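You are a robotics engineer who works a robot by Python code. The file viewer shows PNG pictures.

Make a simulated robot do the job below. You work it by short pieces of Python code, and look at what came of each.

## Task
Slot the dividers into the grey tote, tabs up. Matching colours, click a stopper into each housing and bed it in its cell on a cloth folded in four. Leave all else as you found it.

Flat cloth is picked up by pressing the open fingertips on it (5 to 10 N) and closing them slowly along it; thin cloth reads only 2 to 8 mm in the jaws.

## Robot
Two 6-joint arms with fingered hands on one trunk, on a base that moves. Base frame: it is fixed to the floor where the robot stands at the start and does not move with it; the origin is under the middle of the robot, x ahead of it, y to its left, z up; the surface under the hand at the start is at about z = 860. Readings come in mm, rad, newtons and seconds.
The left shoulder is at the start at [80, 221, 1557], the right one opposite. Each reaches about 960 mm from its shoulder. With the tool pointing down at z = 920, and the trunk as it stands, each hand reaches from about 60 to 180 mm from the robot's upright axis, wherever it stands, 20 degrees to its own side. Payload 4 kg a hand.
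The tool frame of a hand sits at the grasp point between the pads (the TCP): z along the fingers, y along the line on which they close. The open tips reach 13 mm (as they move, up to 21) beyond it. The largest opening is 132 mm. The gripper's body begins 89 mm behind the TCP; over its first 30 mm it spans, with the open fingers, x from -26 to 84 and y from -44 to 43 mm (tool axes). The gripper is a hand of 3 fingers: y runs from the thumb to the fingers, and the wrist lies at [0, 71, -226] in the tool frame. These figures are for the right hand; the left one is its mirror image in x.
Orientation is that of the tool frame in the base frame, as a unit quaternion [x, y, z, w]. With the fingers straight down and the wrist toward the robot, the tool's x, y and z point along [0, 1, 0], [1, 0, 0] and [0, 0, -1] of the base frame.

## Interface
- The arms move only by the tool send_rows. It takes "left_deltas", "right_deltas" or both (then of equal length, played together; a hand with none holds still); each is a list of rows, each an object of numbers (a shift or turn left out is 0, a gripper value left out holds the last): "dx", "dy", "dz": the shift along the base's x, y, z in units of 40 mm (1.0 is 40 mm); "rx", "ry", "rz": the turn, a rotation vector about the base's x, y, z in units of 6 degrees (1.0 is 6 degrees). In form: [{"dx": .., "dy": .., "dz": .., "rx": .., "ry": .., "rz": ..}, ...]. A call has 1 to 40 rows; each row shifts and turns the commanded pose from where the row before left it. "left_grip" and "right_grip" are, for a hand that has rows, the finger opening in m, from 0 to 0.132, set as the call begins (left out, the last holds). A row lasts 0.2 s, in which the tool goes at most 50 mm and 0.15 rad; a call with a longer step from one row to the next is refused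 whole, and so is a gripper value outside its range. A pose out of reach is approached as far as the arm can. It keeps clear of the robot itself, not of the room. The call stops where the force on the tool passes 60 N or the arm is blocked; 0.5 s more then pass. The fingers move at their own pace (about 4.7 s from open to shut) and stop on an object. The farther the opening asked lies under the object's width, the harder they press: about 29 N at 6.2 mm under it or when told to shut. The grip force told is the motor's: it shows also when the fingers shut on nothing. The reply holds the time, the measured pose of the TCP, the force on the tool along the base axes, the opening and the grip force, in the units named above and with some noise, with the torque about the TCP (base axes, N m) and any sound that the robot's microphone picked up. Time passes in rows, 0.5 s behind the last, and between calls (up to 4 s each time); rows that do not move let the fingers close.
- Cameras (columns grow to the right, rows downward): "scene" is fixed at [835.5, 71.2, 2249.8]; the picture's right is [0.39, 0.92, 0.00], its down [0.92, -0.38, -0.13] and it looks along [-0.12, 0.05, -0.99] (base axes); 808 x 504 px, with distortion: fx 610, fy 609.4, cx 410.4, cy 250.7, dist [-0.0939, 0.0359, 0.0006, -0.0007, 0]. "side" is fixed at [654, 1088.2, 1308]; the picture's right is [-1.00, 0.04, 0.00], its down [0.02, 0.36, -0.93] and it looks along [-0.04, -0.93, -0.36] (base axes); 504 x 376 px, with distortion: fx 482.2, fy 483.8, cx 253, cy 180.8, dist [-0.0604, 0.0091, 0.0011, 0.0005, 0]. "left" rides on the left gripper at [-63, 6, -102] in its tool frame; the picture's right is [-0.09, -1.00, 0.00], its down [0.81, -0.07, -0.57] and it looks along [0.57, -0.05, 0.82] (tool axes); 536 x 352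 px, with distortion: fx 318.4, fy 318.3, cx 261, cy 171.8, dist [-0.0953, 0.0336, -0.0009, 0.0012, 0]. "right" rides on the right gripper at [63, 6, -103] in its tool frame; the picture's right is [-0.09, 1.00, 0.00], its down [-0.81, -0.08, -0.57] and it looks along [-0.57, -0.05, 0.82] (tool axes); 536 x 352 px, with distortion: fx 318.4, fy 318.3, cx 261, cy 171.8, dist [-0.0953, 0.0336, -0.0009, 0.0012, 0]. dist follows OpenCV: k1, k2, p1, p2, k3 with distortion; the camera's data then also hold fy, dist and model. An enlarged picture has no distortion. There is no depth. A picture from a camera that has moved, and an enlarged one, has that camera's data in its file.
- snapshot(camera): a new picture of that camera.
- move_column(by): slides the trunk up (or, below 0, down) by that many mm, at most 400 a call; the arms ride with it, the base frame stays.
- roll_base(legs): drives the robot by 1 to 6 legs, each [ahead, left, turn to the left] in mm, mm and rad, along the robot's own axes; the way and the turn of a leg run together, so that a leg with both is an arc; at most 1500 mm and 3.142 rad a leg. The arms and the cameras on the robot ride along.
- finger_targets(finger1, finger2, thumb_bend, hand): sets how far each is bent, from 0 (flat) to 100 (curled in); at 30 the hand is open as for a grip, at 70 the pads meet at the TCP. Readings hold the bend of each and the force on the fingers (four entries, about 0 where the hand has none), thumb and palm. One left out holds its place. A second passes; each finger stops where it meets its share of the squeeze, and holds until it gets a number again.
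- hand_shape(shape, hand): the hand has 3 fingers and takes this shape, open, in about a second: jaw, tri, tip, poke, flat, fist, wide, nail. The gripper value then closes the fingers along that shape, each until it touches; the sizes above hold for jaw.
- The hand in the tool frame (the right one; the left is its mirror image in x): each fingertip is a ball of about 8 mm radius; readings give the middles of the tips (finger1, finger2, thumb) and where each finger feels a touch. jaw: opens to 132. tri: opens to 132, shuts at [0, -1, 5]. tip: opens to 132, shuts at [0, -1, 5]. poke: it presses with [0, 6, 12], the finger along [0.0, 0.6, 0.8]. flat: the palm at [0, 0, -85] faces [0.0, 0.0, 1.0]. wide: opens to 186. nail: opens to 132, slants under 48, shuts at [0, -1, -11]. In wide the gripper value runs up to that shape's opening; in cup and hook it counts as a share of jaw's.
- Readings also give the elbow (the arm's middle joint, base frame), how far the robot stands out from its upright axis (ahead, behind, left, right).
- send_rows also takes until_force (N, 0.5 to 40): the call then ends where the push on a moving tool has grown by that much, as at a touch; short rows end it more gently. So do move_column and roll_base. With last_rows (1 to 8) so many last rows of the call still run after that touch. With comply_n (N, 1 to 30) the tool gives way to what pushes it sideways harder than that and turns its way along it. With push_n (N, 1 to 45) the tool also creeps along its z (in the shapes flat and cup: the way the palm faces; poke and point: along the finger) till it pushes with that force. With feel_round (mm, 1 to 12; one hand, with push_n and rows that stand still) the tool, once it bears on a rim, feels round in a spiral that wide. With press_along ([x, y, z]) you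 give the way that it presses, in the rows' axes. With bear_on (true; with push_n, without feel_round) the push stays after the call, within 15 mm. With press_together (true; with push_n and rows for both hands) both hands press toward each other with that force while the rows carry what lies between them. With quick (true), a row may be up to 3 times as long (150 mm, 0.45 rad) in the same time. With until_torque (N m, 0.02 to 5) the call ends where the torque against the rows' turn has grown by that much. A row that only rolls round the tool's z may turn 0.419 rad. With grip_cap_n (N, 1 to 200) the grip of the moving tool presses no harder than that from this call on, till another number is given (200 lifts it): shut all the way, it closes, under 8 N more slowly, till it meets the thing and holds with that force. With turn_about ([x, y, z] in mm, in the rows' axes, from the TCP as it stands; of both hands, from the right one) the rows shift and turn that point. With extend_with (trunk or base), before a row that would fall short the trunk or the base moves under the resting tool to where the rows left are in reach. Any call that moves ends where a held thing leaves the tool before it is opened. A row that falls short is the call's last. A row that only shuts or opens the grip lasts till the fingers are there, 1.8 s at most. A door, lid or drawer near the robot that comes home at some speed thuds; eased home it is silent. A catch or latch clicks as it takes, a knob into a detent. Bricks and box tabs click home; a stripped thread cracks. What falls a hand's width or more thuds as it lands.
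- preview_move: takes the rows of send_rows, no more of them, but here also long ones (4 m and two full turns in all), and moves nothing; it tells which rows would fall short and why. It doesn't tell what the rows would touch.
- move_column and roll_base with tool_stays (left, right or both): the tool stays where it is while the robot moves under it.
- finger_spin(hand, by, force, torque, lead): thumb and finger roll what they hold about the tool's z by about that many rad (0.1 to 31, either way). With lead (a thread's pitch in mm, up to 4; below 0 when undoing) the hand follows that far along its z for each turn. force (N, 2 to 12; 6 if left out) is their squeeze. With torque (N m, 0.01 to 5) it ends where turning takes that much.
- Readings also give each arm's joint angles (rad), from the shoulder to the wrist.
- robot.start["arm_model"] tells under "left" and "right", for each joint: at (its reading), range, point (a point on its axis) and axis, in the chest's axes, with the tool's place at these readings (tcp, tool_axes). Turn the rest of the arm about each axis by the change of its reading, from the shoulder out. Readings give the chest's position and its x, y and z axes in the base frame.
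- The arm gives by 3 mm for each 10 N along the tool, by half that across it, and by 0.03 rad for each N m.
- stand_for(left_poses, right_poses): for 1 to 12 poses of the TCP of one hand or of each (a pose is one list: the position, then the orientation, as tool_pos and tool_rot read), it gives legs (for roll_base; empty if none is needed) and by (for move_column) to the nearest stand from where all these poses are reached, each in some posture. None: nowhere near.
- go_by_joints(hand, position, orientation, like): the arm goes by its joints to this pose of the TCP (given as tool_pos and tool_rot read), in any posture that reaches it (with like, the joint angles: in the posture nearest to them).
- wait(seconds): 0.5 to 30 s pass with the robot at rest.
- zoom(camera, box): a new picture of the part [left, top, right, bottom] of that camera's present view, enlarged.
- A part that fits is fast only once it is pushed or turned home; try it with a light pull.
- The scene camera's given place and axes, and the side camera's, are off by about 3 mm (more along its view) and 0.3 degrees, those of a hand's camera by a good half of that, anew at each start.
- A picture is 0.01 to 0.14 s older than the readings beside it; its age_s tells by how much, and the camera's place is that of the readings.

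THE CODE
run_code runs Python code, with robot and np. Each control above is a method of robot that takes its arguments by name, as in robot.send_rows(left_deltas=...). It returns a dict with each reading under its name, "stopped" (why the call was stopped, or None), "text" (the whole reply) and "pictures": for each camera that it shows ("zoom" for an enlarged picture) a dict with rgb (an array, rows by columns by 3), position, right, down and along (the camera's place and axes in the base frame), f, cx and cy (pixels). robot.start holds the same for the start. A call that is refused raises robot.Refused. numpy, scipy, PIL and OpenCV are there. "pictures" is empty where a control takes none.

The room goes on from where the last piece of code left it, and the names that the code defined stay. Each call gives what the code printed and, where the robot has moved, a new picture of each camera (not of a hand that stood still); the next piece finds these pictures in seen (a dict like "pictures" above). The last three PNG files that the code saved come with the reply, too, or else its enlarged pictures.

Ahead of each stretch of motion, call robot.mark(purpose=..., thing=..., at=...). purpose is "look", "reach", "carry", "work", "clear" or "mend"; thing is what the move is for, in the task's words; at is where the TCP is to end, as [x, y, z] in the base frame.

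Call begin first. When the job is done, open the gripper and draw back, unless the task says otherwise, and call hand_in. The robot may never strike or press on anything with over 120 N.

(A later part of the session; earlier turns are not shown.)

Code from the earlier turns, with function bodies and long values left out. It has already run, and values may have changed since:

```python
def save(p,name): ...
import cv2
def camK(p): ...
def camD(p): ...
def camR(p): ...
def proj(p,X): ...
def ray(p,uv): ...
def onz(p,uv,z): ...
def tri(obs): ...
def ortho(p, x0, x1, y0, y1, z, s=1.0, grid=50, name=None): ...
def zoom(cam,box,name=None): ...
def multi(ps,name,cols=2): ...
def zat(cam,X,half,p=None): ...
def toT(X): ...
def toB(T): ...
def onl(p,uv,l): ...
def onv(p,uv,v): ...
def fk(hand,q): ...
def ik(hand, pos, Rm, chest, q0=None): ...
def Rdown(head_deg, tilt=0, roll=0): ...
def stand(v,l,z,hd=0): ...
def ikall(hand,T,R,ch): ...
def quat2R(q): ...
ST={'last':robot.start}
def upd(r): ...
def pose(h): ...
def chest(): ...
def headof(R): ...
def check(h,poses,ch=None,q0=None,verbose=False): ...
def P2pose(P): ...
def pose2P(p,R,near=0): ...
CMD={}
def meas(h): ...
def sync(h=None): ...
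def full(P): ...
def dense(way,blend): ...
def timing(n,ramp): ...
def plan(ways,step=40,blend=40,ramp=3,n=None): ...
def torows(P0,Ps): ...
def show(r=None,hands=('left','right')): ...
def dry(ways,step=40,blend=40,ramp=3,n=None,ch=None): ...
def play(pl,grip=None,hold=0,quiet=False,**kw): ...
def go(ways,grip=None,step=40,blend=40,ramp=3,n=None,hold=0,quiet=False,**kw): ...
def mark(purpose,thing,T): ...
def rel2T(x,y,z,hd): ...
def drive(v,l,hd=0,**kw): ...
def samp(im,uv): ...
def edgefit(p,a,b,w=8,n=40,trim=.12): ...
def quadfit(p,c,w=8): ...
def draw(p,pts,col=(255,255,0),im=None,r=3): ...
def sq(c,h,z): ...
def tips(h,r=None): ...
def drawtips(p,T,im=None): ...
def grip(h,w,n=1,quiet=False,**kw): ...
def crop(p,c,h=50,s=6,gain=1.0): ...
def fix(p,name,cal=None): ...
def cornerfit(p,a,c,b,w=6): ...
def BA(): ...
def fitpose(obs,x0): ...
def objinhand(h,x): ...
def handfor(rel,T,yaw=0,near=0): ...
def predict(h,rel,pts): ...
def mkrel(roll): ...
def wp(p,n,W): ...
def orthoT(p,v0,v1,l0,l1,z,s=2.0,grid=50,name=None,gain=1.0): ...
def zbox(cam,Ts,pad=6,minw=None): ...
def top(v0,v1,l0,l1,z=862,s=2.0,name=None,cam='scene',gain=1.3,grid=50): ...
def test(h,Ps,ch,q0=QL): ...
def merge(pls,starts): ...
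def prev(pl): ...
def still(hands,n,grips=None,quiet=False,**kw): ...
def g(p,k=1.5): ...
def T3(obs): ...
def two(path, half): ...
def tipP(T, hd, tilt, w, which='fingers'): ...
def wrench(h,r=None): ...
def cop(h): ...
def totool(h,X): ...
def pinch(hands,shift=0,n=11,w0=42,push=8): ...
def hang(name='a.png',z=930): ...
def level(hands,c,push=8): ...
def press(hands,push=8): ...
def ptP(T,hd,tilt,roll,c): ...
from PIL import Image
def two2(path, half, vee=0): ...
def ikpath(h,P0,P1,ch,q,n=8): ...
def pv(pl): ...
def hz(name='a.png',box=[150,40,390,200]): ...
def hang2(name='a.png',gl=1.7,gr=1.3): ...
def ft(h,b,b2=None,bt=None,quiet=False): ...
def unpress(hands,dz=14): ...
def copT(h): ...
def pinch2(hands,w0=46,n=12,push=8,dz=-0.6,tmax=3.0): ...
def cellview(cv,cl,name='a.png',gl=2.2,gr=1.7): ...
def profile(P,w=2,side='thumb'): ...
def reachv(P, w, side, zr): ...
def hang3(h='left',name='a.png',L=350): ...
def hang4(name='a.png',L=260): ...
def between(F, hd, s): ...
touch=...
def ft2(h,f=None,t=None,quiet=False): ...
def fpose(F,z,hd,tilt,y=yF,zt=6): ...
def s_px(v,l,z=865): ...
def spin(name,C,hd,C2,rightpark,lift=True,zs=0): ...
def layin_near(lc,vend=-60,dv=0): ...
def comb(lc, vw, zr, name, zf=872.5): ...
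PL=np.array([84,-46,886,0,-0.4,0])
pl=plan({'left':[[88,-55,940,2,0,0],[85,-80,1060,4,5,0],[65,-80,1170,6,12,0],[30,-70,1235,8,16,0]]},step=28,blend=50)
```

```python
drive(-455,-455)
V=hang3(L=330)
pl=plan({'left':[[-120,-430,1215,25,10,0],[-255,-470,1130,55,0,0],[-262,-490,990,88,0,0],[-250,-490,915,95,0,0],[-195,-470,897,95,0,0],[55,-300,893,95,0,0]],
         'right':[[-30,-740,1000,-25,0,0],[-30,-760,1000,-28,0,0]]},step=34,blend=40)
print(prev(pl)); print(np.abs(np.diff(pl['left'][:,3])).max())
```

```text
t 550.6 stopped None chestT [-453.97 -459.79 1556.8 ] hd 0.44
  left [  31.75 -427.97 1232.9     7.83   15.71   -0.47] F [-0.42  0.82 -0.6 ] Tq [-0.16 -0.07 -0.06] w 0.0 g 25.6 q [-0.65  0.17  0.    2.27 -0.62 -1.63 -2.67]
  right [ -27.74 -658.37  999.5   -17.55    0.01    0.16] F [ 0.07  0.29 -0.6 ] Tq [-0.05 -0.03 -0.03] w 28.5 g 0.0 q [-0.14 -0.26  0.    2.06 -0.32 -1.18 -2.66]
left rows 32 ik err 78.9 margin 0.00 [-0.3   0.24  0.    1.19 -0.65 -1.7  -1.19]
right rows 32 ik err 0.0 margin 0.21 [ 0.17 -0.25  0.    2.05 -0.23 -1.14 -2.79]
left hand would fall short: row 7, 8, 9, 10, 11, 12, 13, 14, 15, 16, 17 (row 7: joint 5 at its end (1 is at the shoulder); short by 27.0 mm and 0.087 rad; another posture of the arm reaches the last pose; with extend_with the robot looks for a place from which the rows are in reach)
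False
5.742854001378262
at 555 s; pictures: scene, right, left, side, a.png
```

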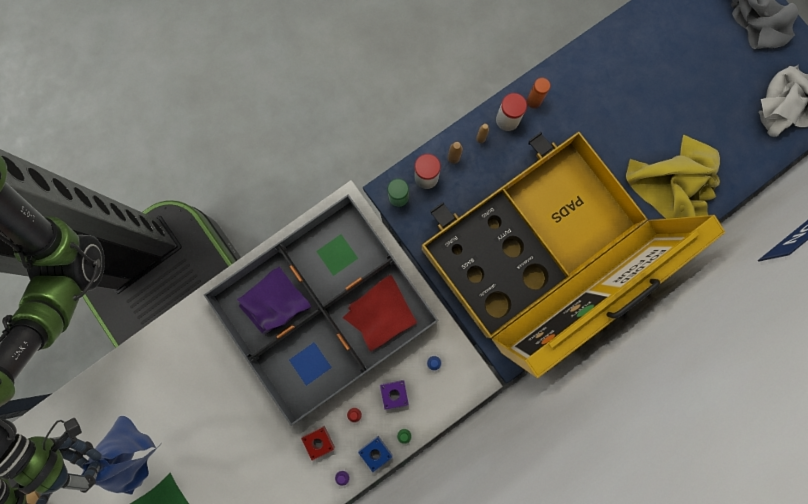

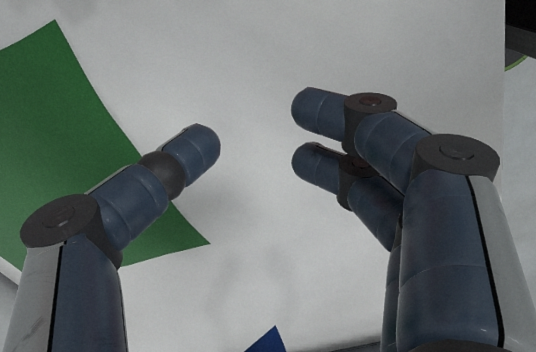

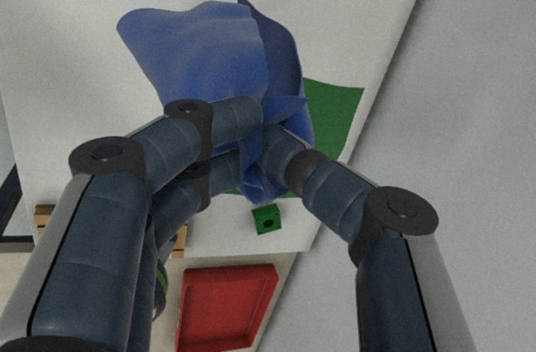

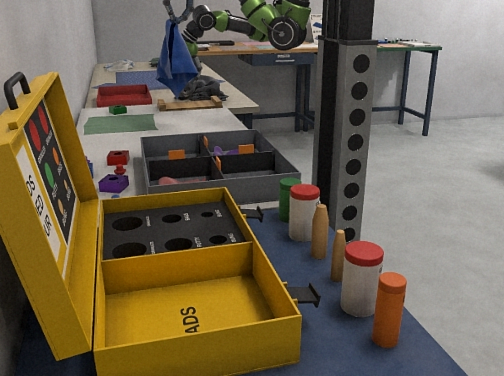

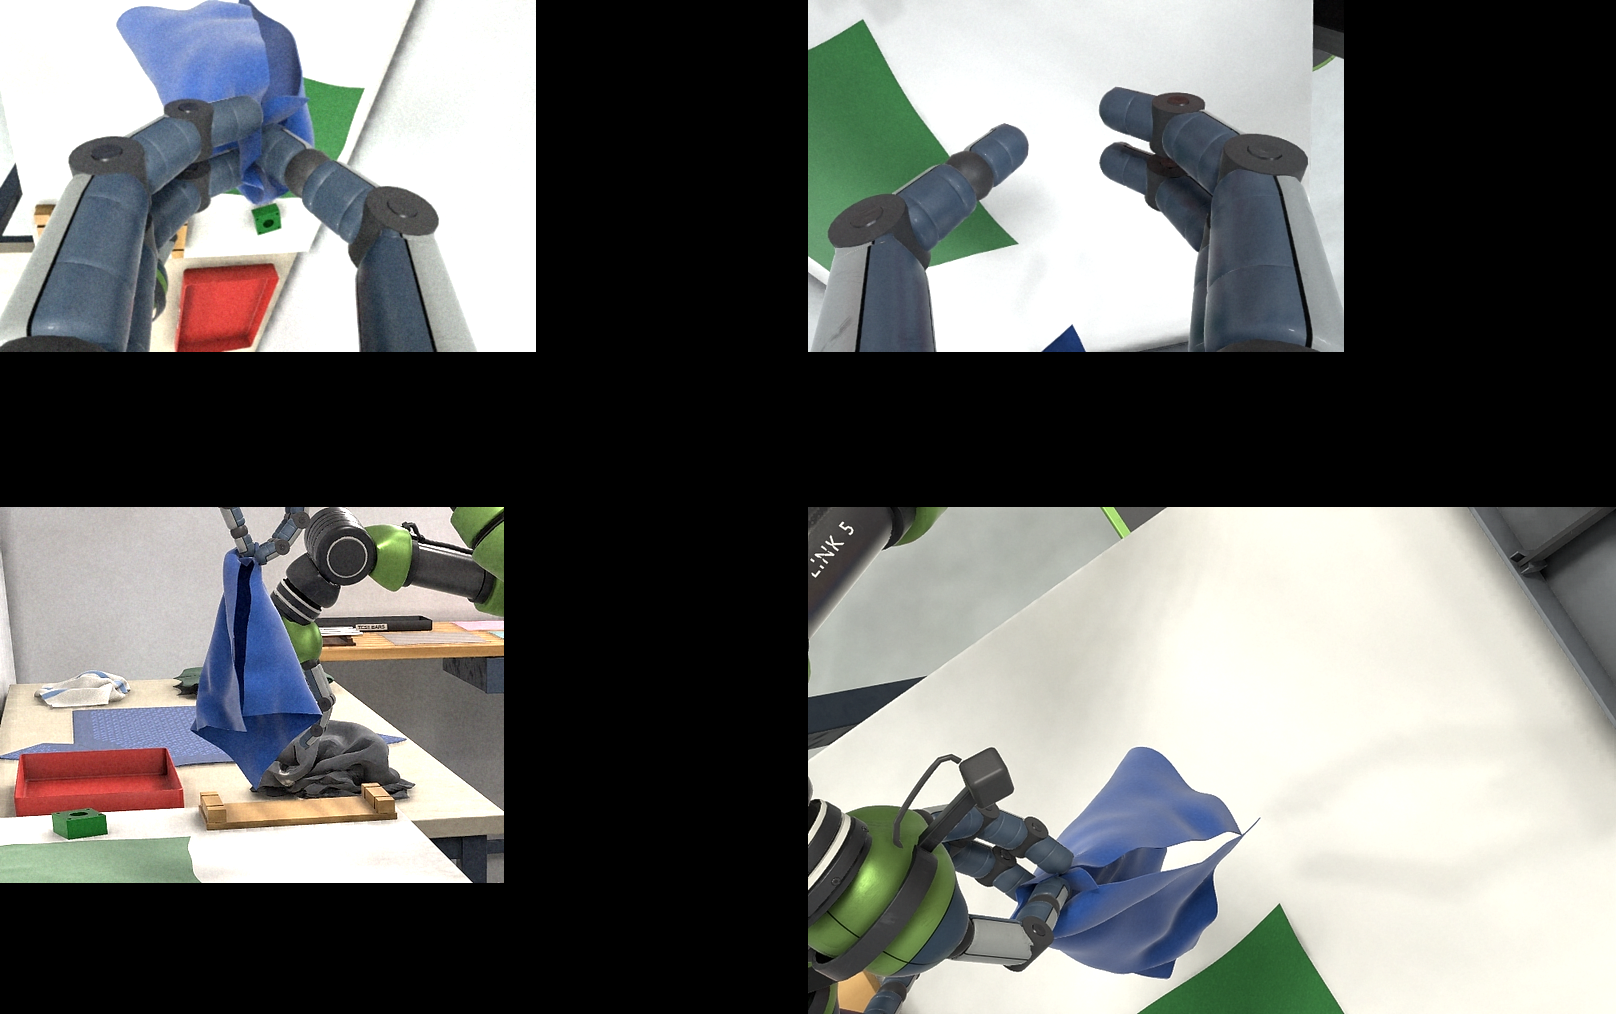

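```python
def mk(t,hd,l0):
    return plan({'left':[[-120,-430,1215,22,0,0],[-255,l0+10,1130,45,t*.7,0],[-262,l0,990,hd-12,t,0],[-250,l0,915,hd,t,0],[-195,l0+20,899,hd,t,0],[55,-295,895,hd,t*.6,0]],
         'right':[[-30,-740,1000,-25,0,0],[-30,-760,1000,-28,0,0]]},step=34,blend=40)
for t,hd,l0 in [(-20,90,-480),(-30,90,-480),(-30,80,-480),(-40,90,-480)]:
    pl=mk(t,hd,l0); w,m,q=check('left',[P2pose(P) for P in pl['left']]); print(t,hd,l0,round(w,1),round(m,2),pv(pl)[0])
```

```text
-20 90 -480 44.9 0.0 False
-30 90 -480 42.1 0.0 False
-30 80 -480 42.1 0.0 False
-40 90 -480 41.7 0.0 False
at 556 s; pictures: scene, side
```

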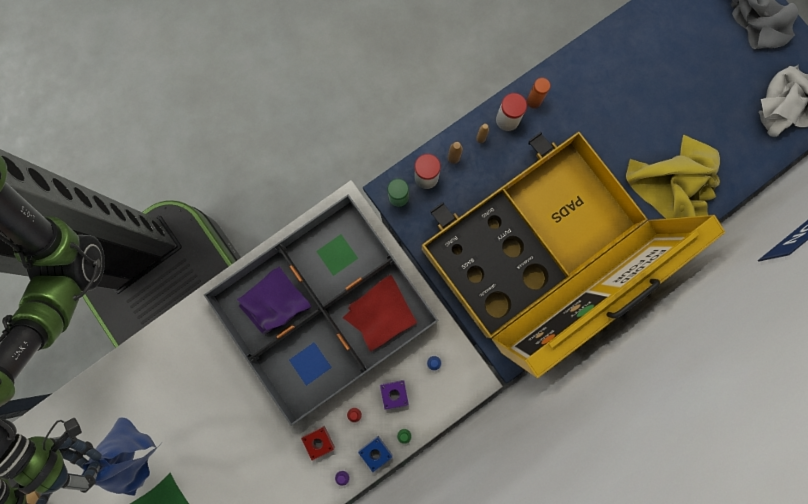

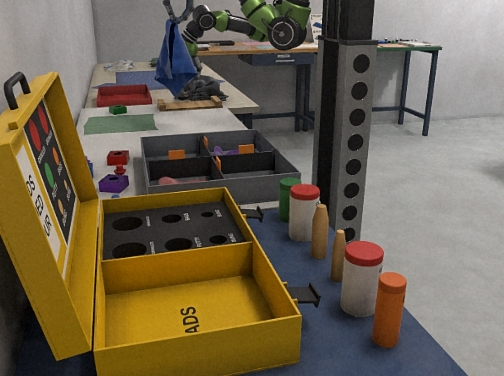

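```python
ch=chest(); qL=np.array(ST['last']['left_joint angles']); sync()
for v,l,z in [(-250,-460,1160),(-260,-460,1060),(-260,-460,980),(-250,-460,910),(-195,-450,898),(-110,-540,1160),(-50,-450,1050),(20,-350,940)]:
    s=''
    for hd in (20,45,70,90):
        best=None
        for t in (10,0,-15,-30):
            for ro in (0,15):
                q,e,m=ikpath('left',CMD['left'],[v,l,z,hd,t,ro],ch,qL,n=5)
                sc=m-e
                if best is None or sc>best[0]: best=(sc,t,ro,round(e),round(m,2))
        s+=' | hd %d t%d r%d e%d m%.2f'%((hd,)+best[1:])
    print((v,l,z),s)
```

```text
(-250, -460, 1160)  | hd 20 t10 r15 e0 m0.01 | hd 45 t-30 r15 e21 m0.00 | hd 70 t-30 r15 e36 m0.00 | hd 90 t-30 r15 e45 m0.00
(-260, -460, 1060)  | hd 20 t-30 r15 e0 m0.20 | hd 45 t-30 r15 e0 m0.16 | hd 70 t-30 r15 e0 m0.14 | hd 90 t-30 r15 e0 m0.02
(-260, -460, 980)  | hd 20 t-30 r15 e0 m0.42 | hd 45 t-30 r15 e0 m0.38 | hd 70 t-30 r15 e0 m0.37 | hd 90 t-30 r15 e0 m0.25
(-250, -460, 910)  | hd 20 t-30 r15 e0 m0.65 | hd 45 t-30 r15 e0 m0.61 | hd 70 t-30 r15 e0 m0.59 | hd 90 t-30 r15 e0 m0.45
(-195, -450, 898)  | hd 20 t-30 r15 e0 m0.76 | hd 45 t-30 r15 e0 m0.70 | hd 70 t-30 r15 e0 m0.66 | hd 90 t-30 r15 e0 m0.53
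(-110, -540, 1160)  | hd 20 t10 r15 e0 m0.29 | hd 45 t10 r15 e3 m0.00 | hd 70 t-30 r15 e25 m0.00 | hd 90 t-30 r15 e40 m0.00
(-50, -450, 1050)  | hd 20 t10 r0 e0 m0.50 | hd 45 t0 r15 e0 m0.38 | hd 70 t-30 r15 e0 m0.24 | hd 90 t-30 r15 e0 m0.14
(20, -350, 940)  | hd 20 t10 r0 e0 m0.85 | hd 45 t10 r15 e0 m0.83 | hd 70 t-30 r15 e0 m0.61 | hd 90 t-30 r15 e0 m0.54
at 556 s; pictures: none, as the robot has not moved
```

```python
pl=plan({'left':[[-130,-440,1180,12,14,6],[-245,-460,1100,15,2,12],[-275,-470,1020,35,-18,15],[-274,-475,950,80,-30,15],[-250,-470,912,92,-30,12],[-195,-450,901,92,-28,10],[55,-290,897,92,-18,0]],
         'right':[[-30,-700,1000,-22,0,0],[-30,-720,1000,-24,0,0]]},step=30,blend=35)
ok=prev(pl); print(np.abs(np.diff(pl['left'][:,3:],axis=0)).max(0))
if ok:
    mark('mend','blue cloth',pl['left'][-1]); r=play(pl,hold=1)
    top(-230,130,-600,-220,868,2.6,'cl.png',gain=1.6)
```

```text
left rows 43 ik err 0.0 margin 0.06 [-0.12  0.16  0.    1.34 -0.38 -1.56 -1.41]
right rows 43 ik err 0.0 margin 0.27 [ 0.04 -0.26  0.    2.06 -0.27 -1.15 -2.73]
every row is in reach
[4.91 3.56 1.25]
t 565.4 stopped None chestT [-453.69 -453.8  1556.8 ] hd 0.44
  left [  54.56 -287.05  897.4    92.3   -18.02    0.21] F [-0.15  0.65 -0.4 ] Tq [-0.12 -0.06 -0.01] w 0.0 g 24.6 q [-0.13  0.15  0.    1.36 -0.38 -1.57 -1.4 ]
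  right [ -29.72 -716.97  999.9   -24.05   -0.09   -0.07] F [-0.17 -0.27 -0.5 ] Tq [ 0.04 -0.04 -0.03] w 28.5 g 0.0 q [ 0.06 -0.27  0.    2.07 -0.26 -1.15 -2.75]
  > left joints allow a turn about the tool's z of: [1.396, -1.047]
  > right joints allow a turn about the tool's z of: [1.396, -0.175]
at 565 s; pictures: scene, right, left, side, cl.png
```

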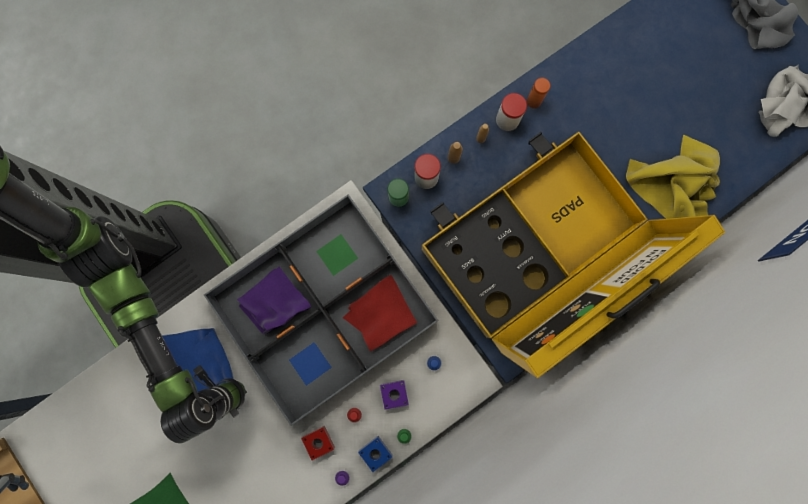

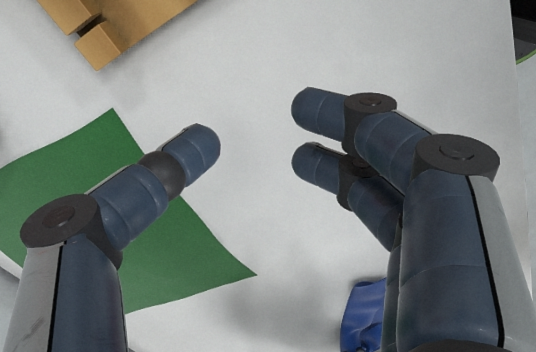

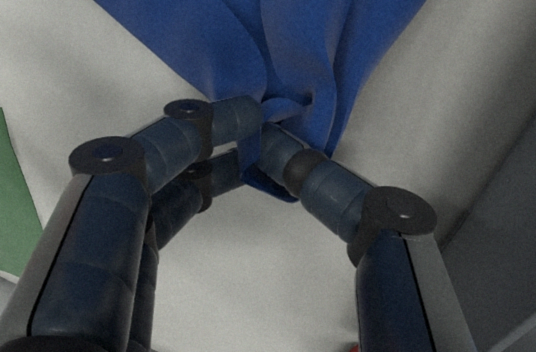

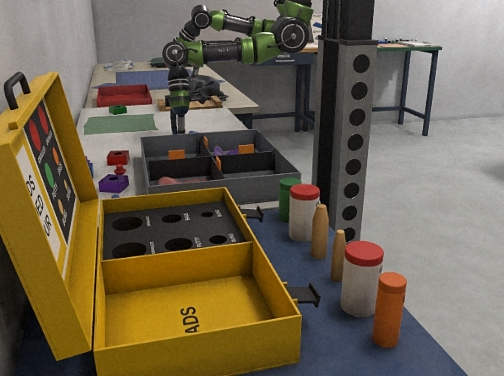

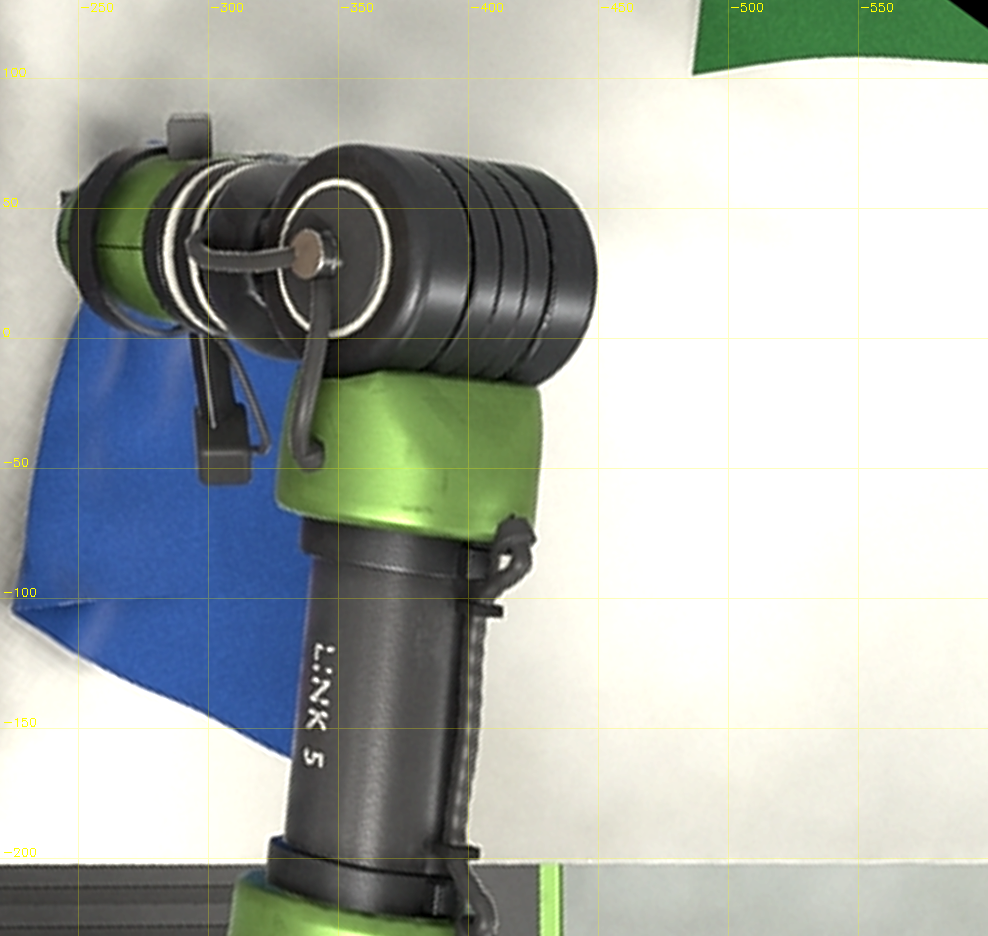

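```python
sync('right')
pl=plan({'right':[[-100,-520,985,-15,0,-3],[-105,-440,960,-10,0,-6]]},step=36,blend=40)
if prev(pl):
    mark('mend','blue cloth',pl['right'][-1]); play(pl,grip={'right':30},hold=1)
pR=fix(robot.snapshot(camera='right')['pictures']['right'],'right')
multi([cv2.resize(g(pR,1.7),None,fx=1.5,fy=1.5),orthoT(pR,-220,60,-500,-220,866,1.9,gain=1.8)],'a.png')
```

```text
right rows 12 ik err 0.0 margin 0.28 [-0.84 -0.22  0.    1.91 -0.56 -1.25 -2.02]
every row is in reach
t 568.4 stopped None chestT [-453.77 -453.26 1556.8 ] hd 0.44
  right [-105.27 -440.09  960.4   -10.01    0.08   -5.75] F [ 0.68 -0.16  0.4 ] Tq [0.03 0.1  0.  ] w 30.4 g 0.1 q [-0.85 -0.23  0.    1.92 -0.57 -1.26 -2.02]
  > right joints allow a turn about the tool's z of: [1.047, -0.698]
at 568 s; pictures: scene, right, side, a.png
```

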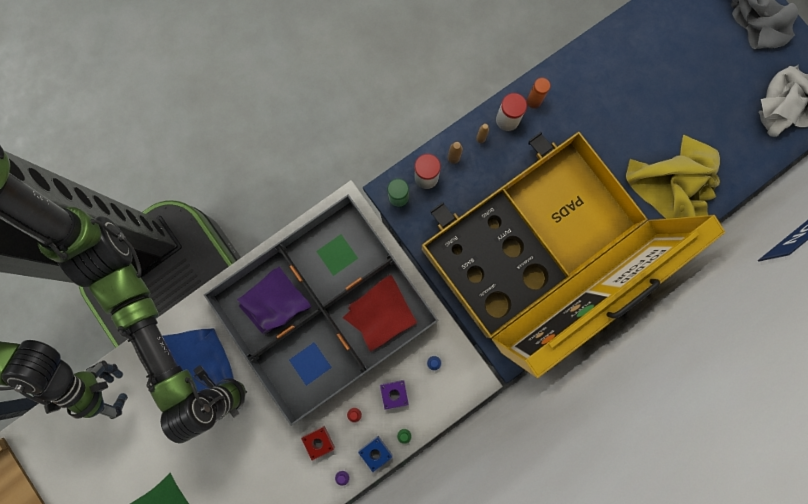

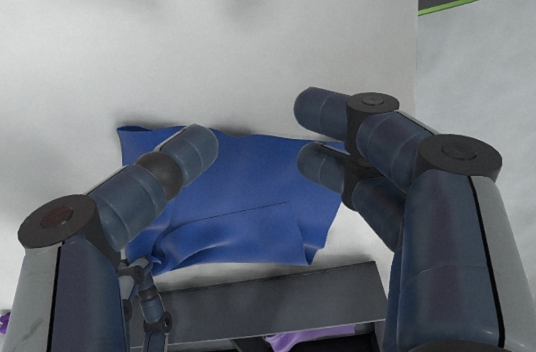

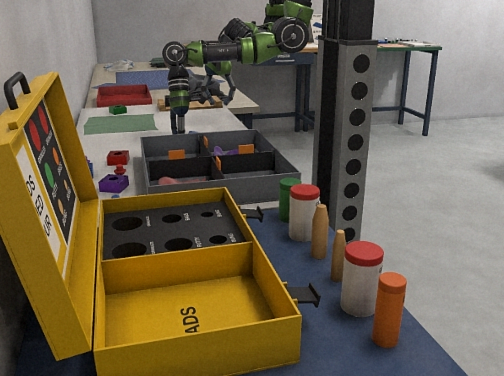

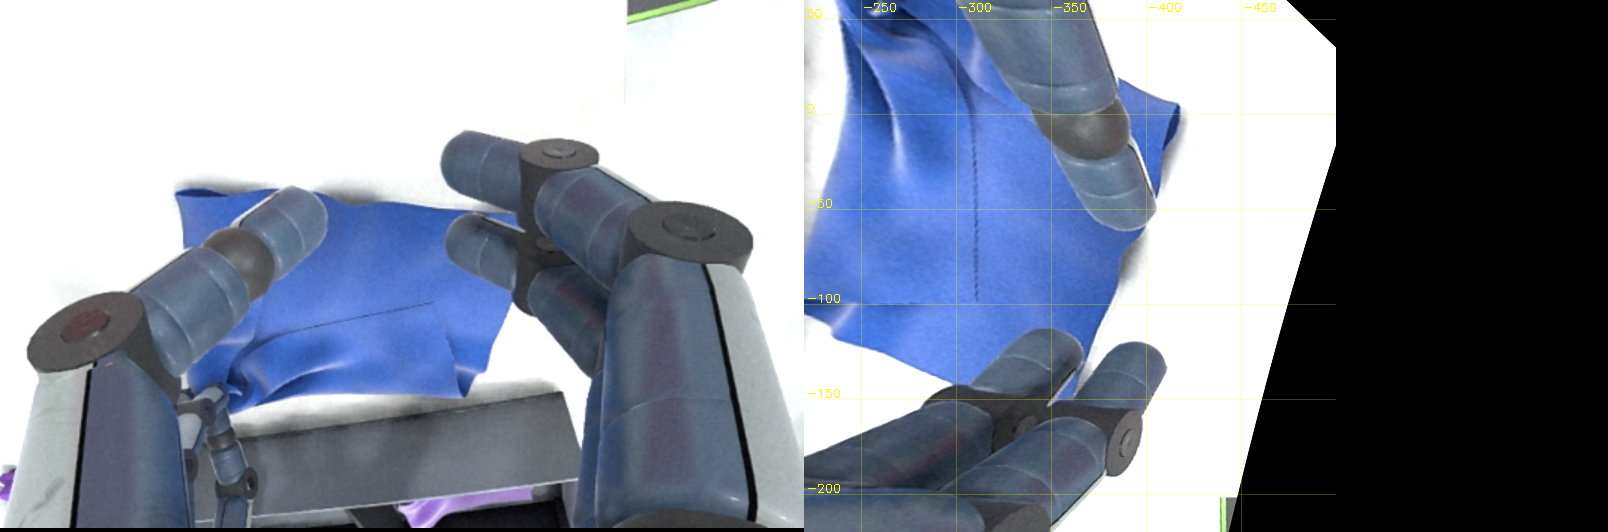

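```python
a=zoom('left',[170,40,370,220]); b=zoom('right',[100,200,250,310]); c_=zoom('right',[100,100,370,290]); d=zbox('side',[[v_,-290,z_] for v_ in (-20,110) for z_ in (880,950)])
multi([g(a,3),g(b,2.2),g(c_,2.2),g(d,2)],'a.png')
SD,SC,pL_,pR_=V
Image.fromarray(cv2.resize(g(SD,2.2)[20:310,160:350],None,fx=3.4,fy=3.4,interpolation=cv2.INTER_CUBIC)).save('s.png')
```

```text
at 568 s; pictures: a.png, s.png
```

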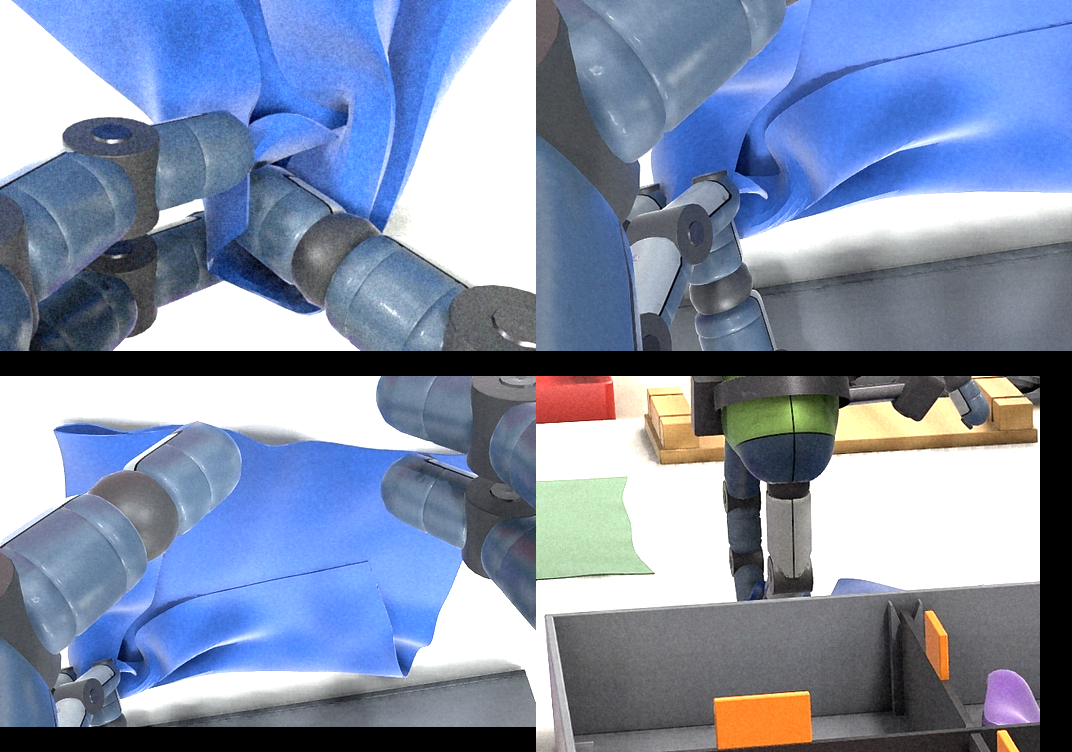

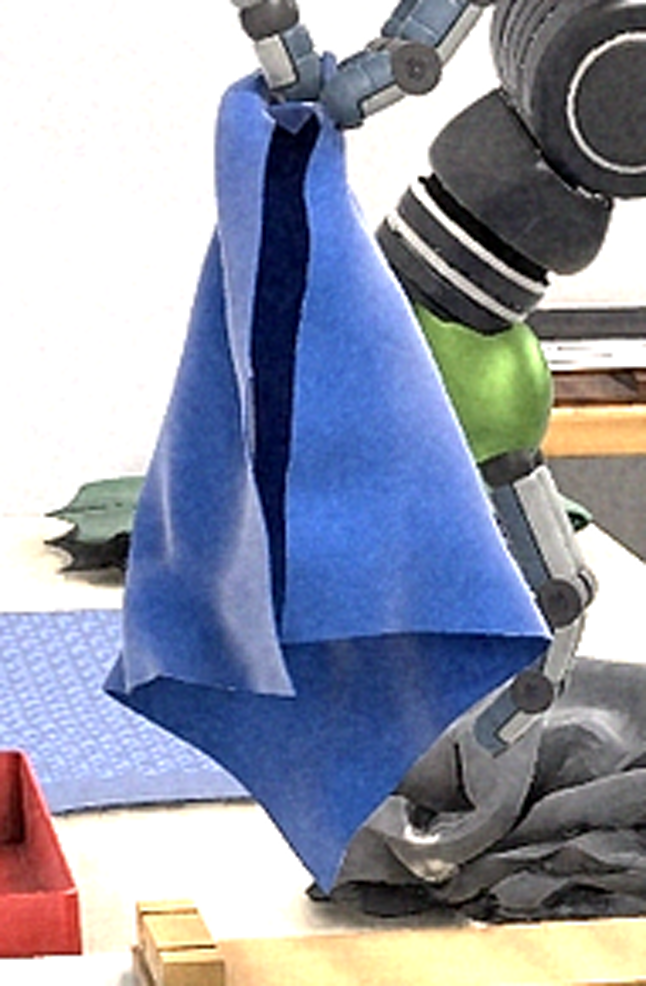

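```python
sync()
T0=CMD['left'][:2].copy()
def tpose(F,z,hd,tilt,roll,w=30): return ptP([F[0],F[1],z],hd,tilt,roll,[0,-(w/2+8.5),4])
S=np.array([-100,-362.]); rel=S-T0
P1=tpose(S,863,-5,-14,-10)
pl=plan({'right':[P1+[0,0,30,0,0,0],P1+[0,0,2,0,0,0]]},step=24,blend=20)
ok=prev(pl)
T1=np.array([20,-290.])
n=13; tt=timing(n,3); Rr=[];Ll=[]
for t in tt:
    a=np.radians(66*t); Tt=T0+(T1-T0)*t
    F=Tt+np.array([[np.cos(a),-np.sin(a)],[np.sin(a),np.cos(a)]])@rel
    Rr.append(tpose(F,861.3,-5-8*t,-14,-10+6*t)); Ll.append(np.r_[Tt,CMD['left'][2:]])
print(Rr[-1])
if ok:
    mark('mend','blue cloth',Rr[-1]); play(pl,quiet=True)
    c=touch(['right'],4,4)
    dz=CMD['right'][2]-1.2-Rr[0][2]
    pl={'right':np.array(Rr)+[0,0,dz,0,0,0],'left':np.array(Ll)}
    if prev(pl): play(pl)
top(-200,170,-600,-220,866,2.6,'cl.png',gain=1.6)
```

```text
right rows 9 ik err 0.0 margin 0.67 [-0.86 -0.03  0.    1.52 -0.32 -1.12 -2.02]
every row is in reach
[   4.39 -457.39  878.86  -13.    -14.     -4.  ]
{'right': ('cop', np.float64(-0.9), 'F', np.float64(-3.7), array([-121.55, -360.02,  880.9 ,   -5.  ,  -13.67,  -10.  ]), 29.6)}
right rows 13 ik err 0.0 margin 0.72 [-0.51  0.12  0.    1.35 -0.29 -1.1  -2.28]
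left rows 13 ik err 0.0 margin 0.41 [-0.14  0.06  0.    1.46 -0.38 -1.59 -1.39]
every row is in reach
t 575.3 stopped None chestT [-454.55 -453.08 1556.8 ] hd 0.44
  right [   3.59 -456.37  881.1   -12.76  -13.71   -4.06] F [-1.66 -0.94  7.6 ] Tq [ 0.14 -0.1  -0.06] w 30.0 g 0.1 q [-0.51  0.1   0.    1.37 -0.29 -1.1  -2.28]
  left [  19.65 -290.02  896.9    92.28  -17.92    0.34] F [ 0.17 -0.14 -0.3 ] Tq [ 0.04  0.   -0.02] w 0.0 g 25.3 q [-0.15  0.06  0.    1.48 -0.38 -1.6  -1.39]
  > left joints allow a turn about the tool's z of: [1.396, -0.873]
  > right joints allow a turn about the tool's z of: [5.411, -0.524]
at 575 s; pictures: scene, right, left, side, cl.png
```

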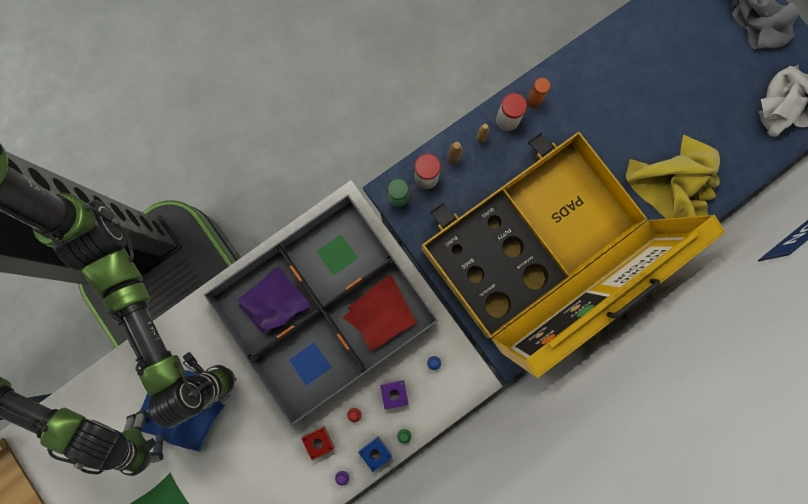

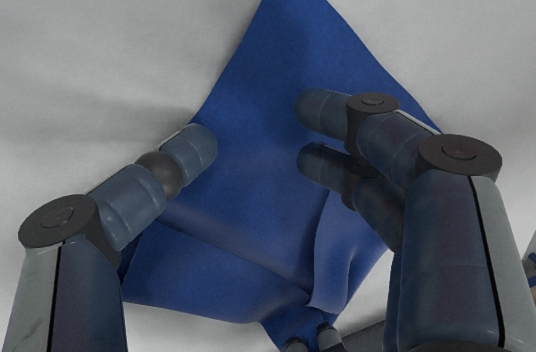

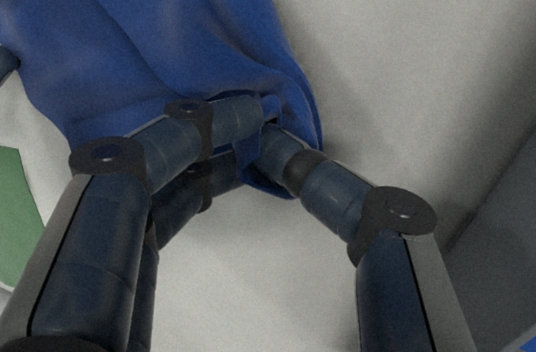

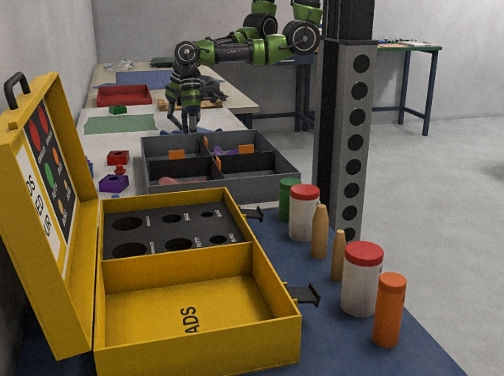

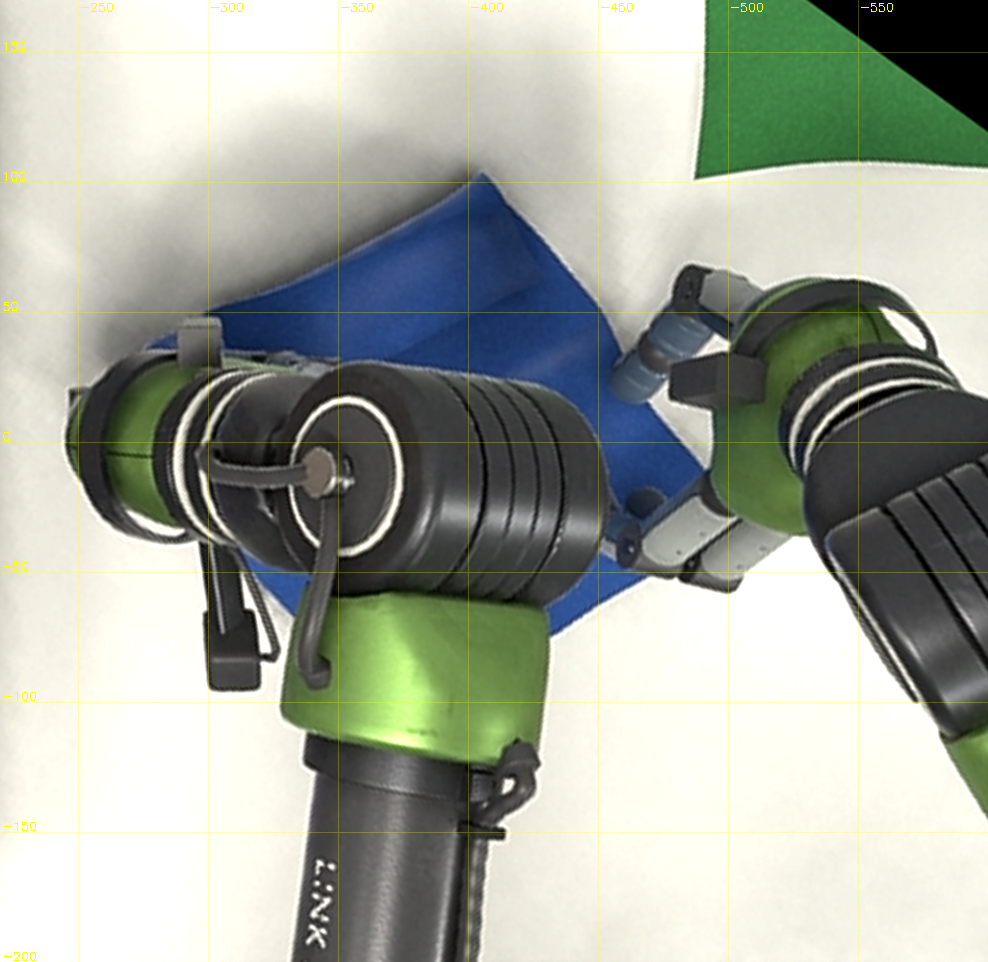

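```python
import inspect
top(-230,200,-650,-180,863,2.2,'a.png',gain=1.5)
multi([g(robot.snapshot(camera='left')['pictures']['left'],1.6),g(robot.snapshot(camera='right')['pictures']['right'],1.25)],'b.png')
p=robot.snapshot(camera='scene')['pictures']['scene']; save(p,'c.png')
```

```text
at 575 s; pictures: a.png, b.png, c.png
```

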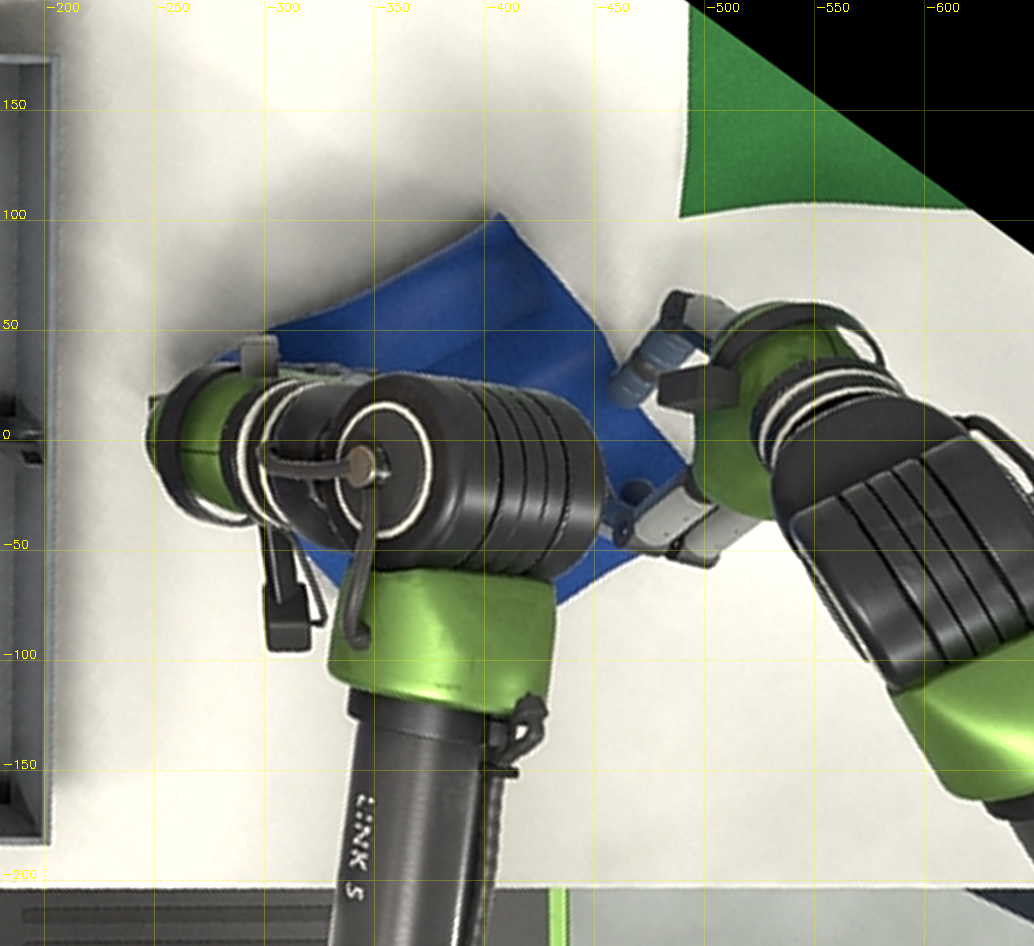

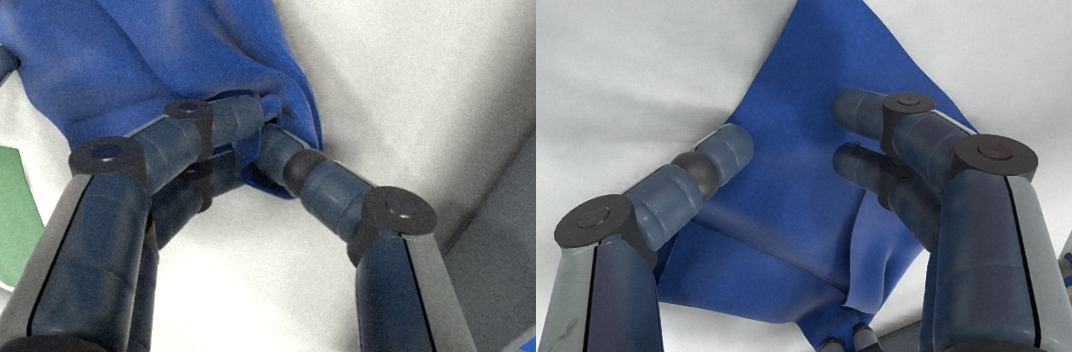

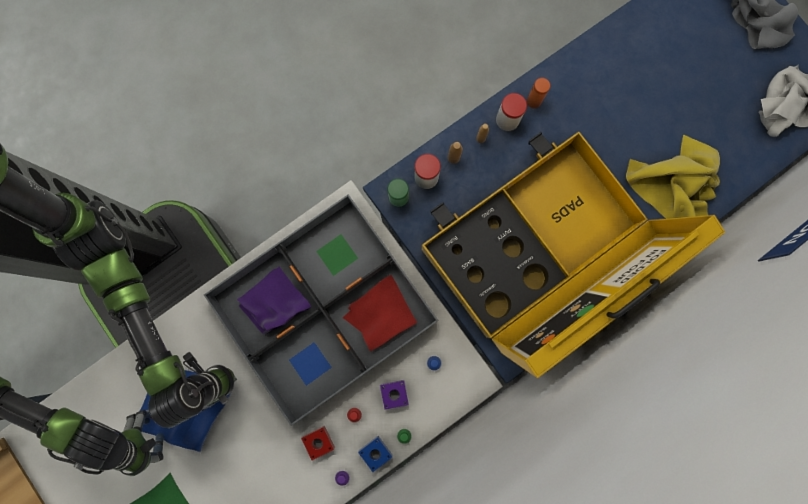

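```python
pr=fix(robot.snapshot(camera='right')['pictures']['right'],'right')
pl_=fix(robot.snapshot(camera='left')['pictures']['left'],'left')
a=orthoT(pr,-130,130,-530,-250,864,2.2,50,None,1.6)
b=orthoT(pl_,-130,130,-530,-250,866,2.2,50,None,1.9)
multi([a,b],'a.png')
z1=zoom('right',[100,140,420,352]); Image.fromarray(cv2.resize(g(z1,1.7),None,fx=2,fy=2,interpolation=cv2.INTER_CUBIC)).save('b.png')
z2=zoom('left',[0,0,340,223]); Image.fromarray(cv2.resize(g(z2,1.7),None,fx=2,fy=2,interpolation=cv2.INTER_CUBIC)).save('c.png')
print(meas('left'),meas('right'))
```

```text
[  19.65 -290.02  896.9    92.28  -17.92    0.34] [   3.59 -456.37  881.1   -12.76  -13.71   -4.06]
at 575 s; pictures: a.png, b.png, c.png
```

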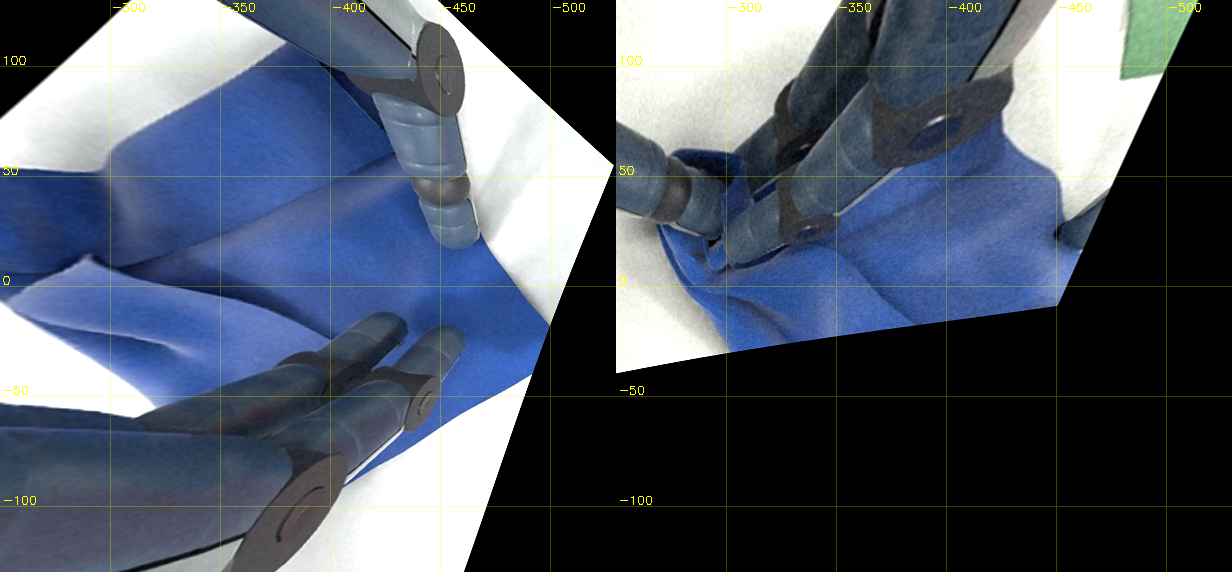

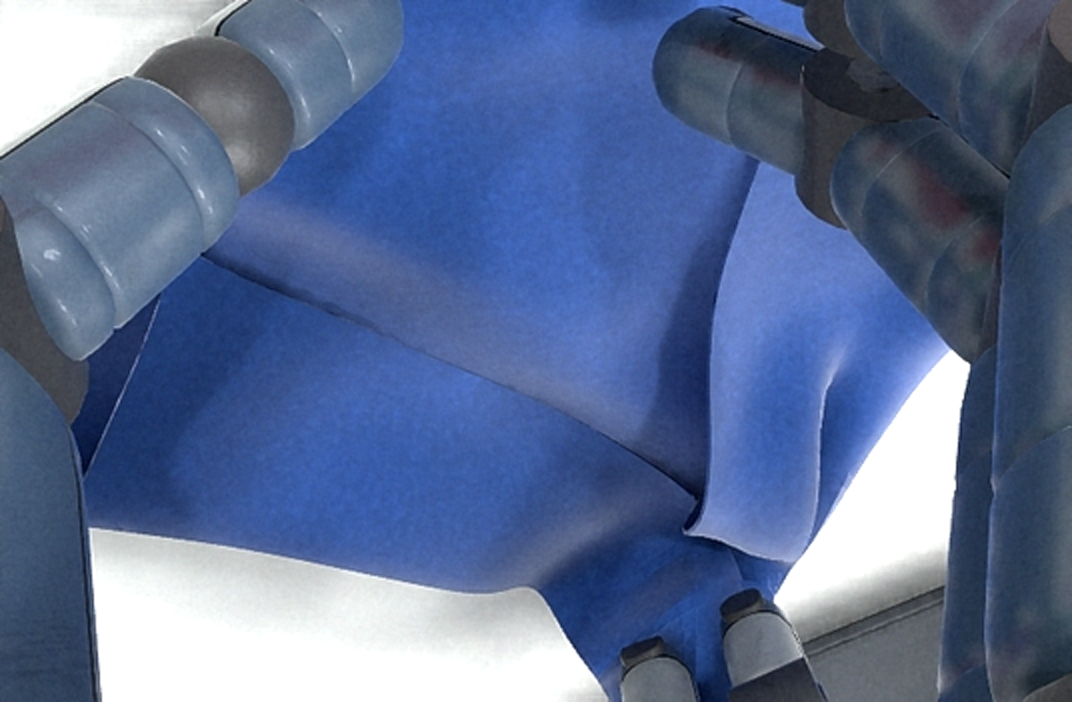

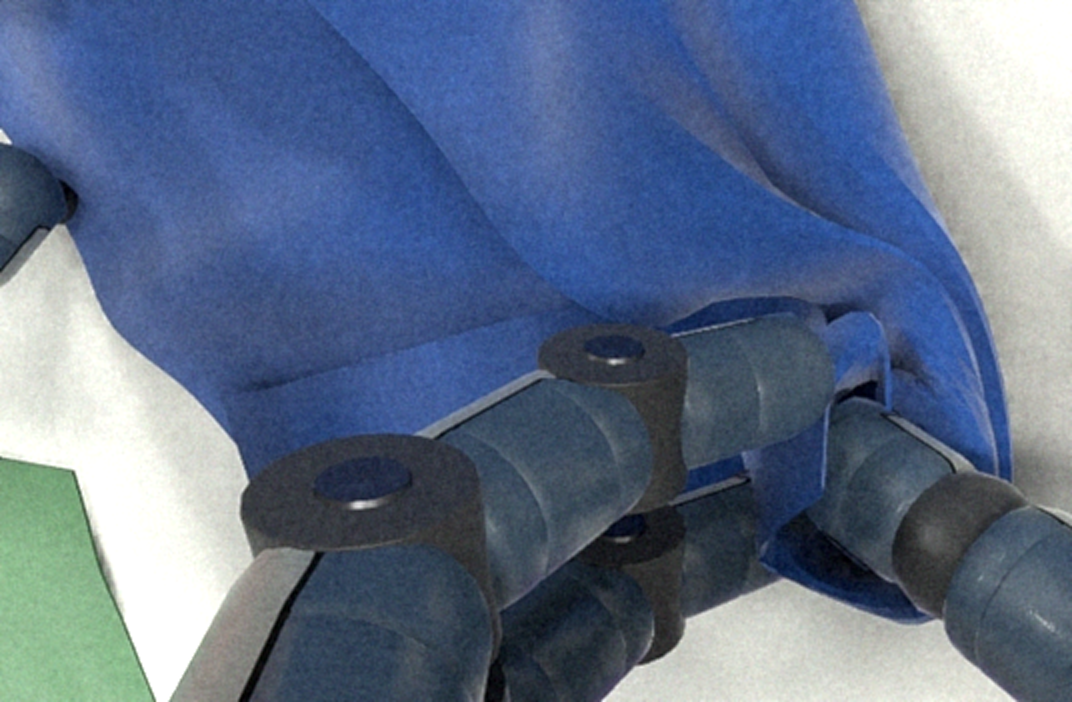

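```python
mark('reach','blue cloth',[-52,-412,880])
sync('right')
pl=plan({'right':[[2,-456,897,-13,-10,-3],[-25,-440,912,-16,-4,-1],[-52,-422,912,-20,-0.4,0]]},step=16,blend=8)
print(pv(pl)[0])
r=play(pl)
pr=fix(robot.snapshot(camera='right')['pictures']['right'],'right')
a=orthoT(pr,-130,60,-520,-280,866,3.5,25,'a.png',1.6)
z1=zoom('right',[120,60,420,257]); Image.fromarray(cv2.resize(g(z1,1.7),None,fx=2,fy=2,interpolation=cv2.INTER_CUBIC)).save('b.png')
print(r['right_fingertips'],r['right_width'])
```

```text
True
t 577.5 stopped None chestT [-453.8  -452.95 1556.8 ] hd 0.44
  right [ -51.84 -422.16  909.    -19.9    -0.73   -0.04] F [ 0.52 -0.43  0.1 ] Tq [ 0.06  0.05 -0.04] w 30.0 g 0.0 q [-0.81 -0.01  0.    1.56 -0.65 -1.3  -1.88]
  > right joints allow a turn about the tool's z of: [0.873, -0.873]
[[11.4, 23.0, 5.3], [-12.0, 23.1, 5.2], [0.0, -23.8, 3.7]] 30.0
at 578 s; pictures: scene, right, side, a.png, b.png
```

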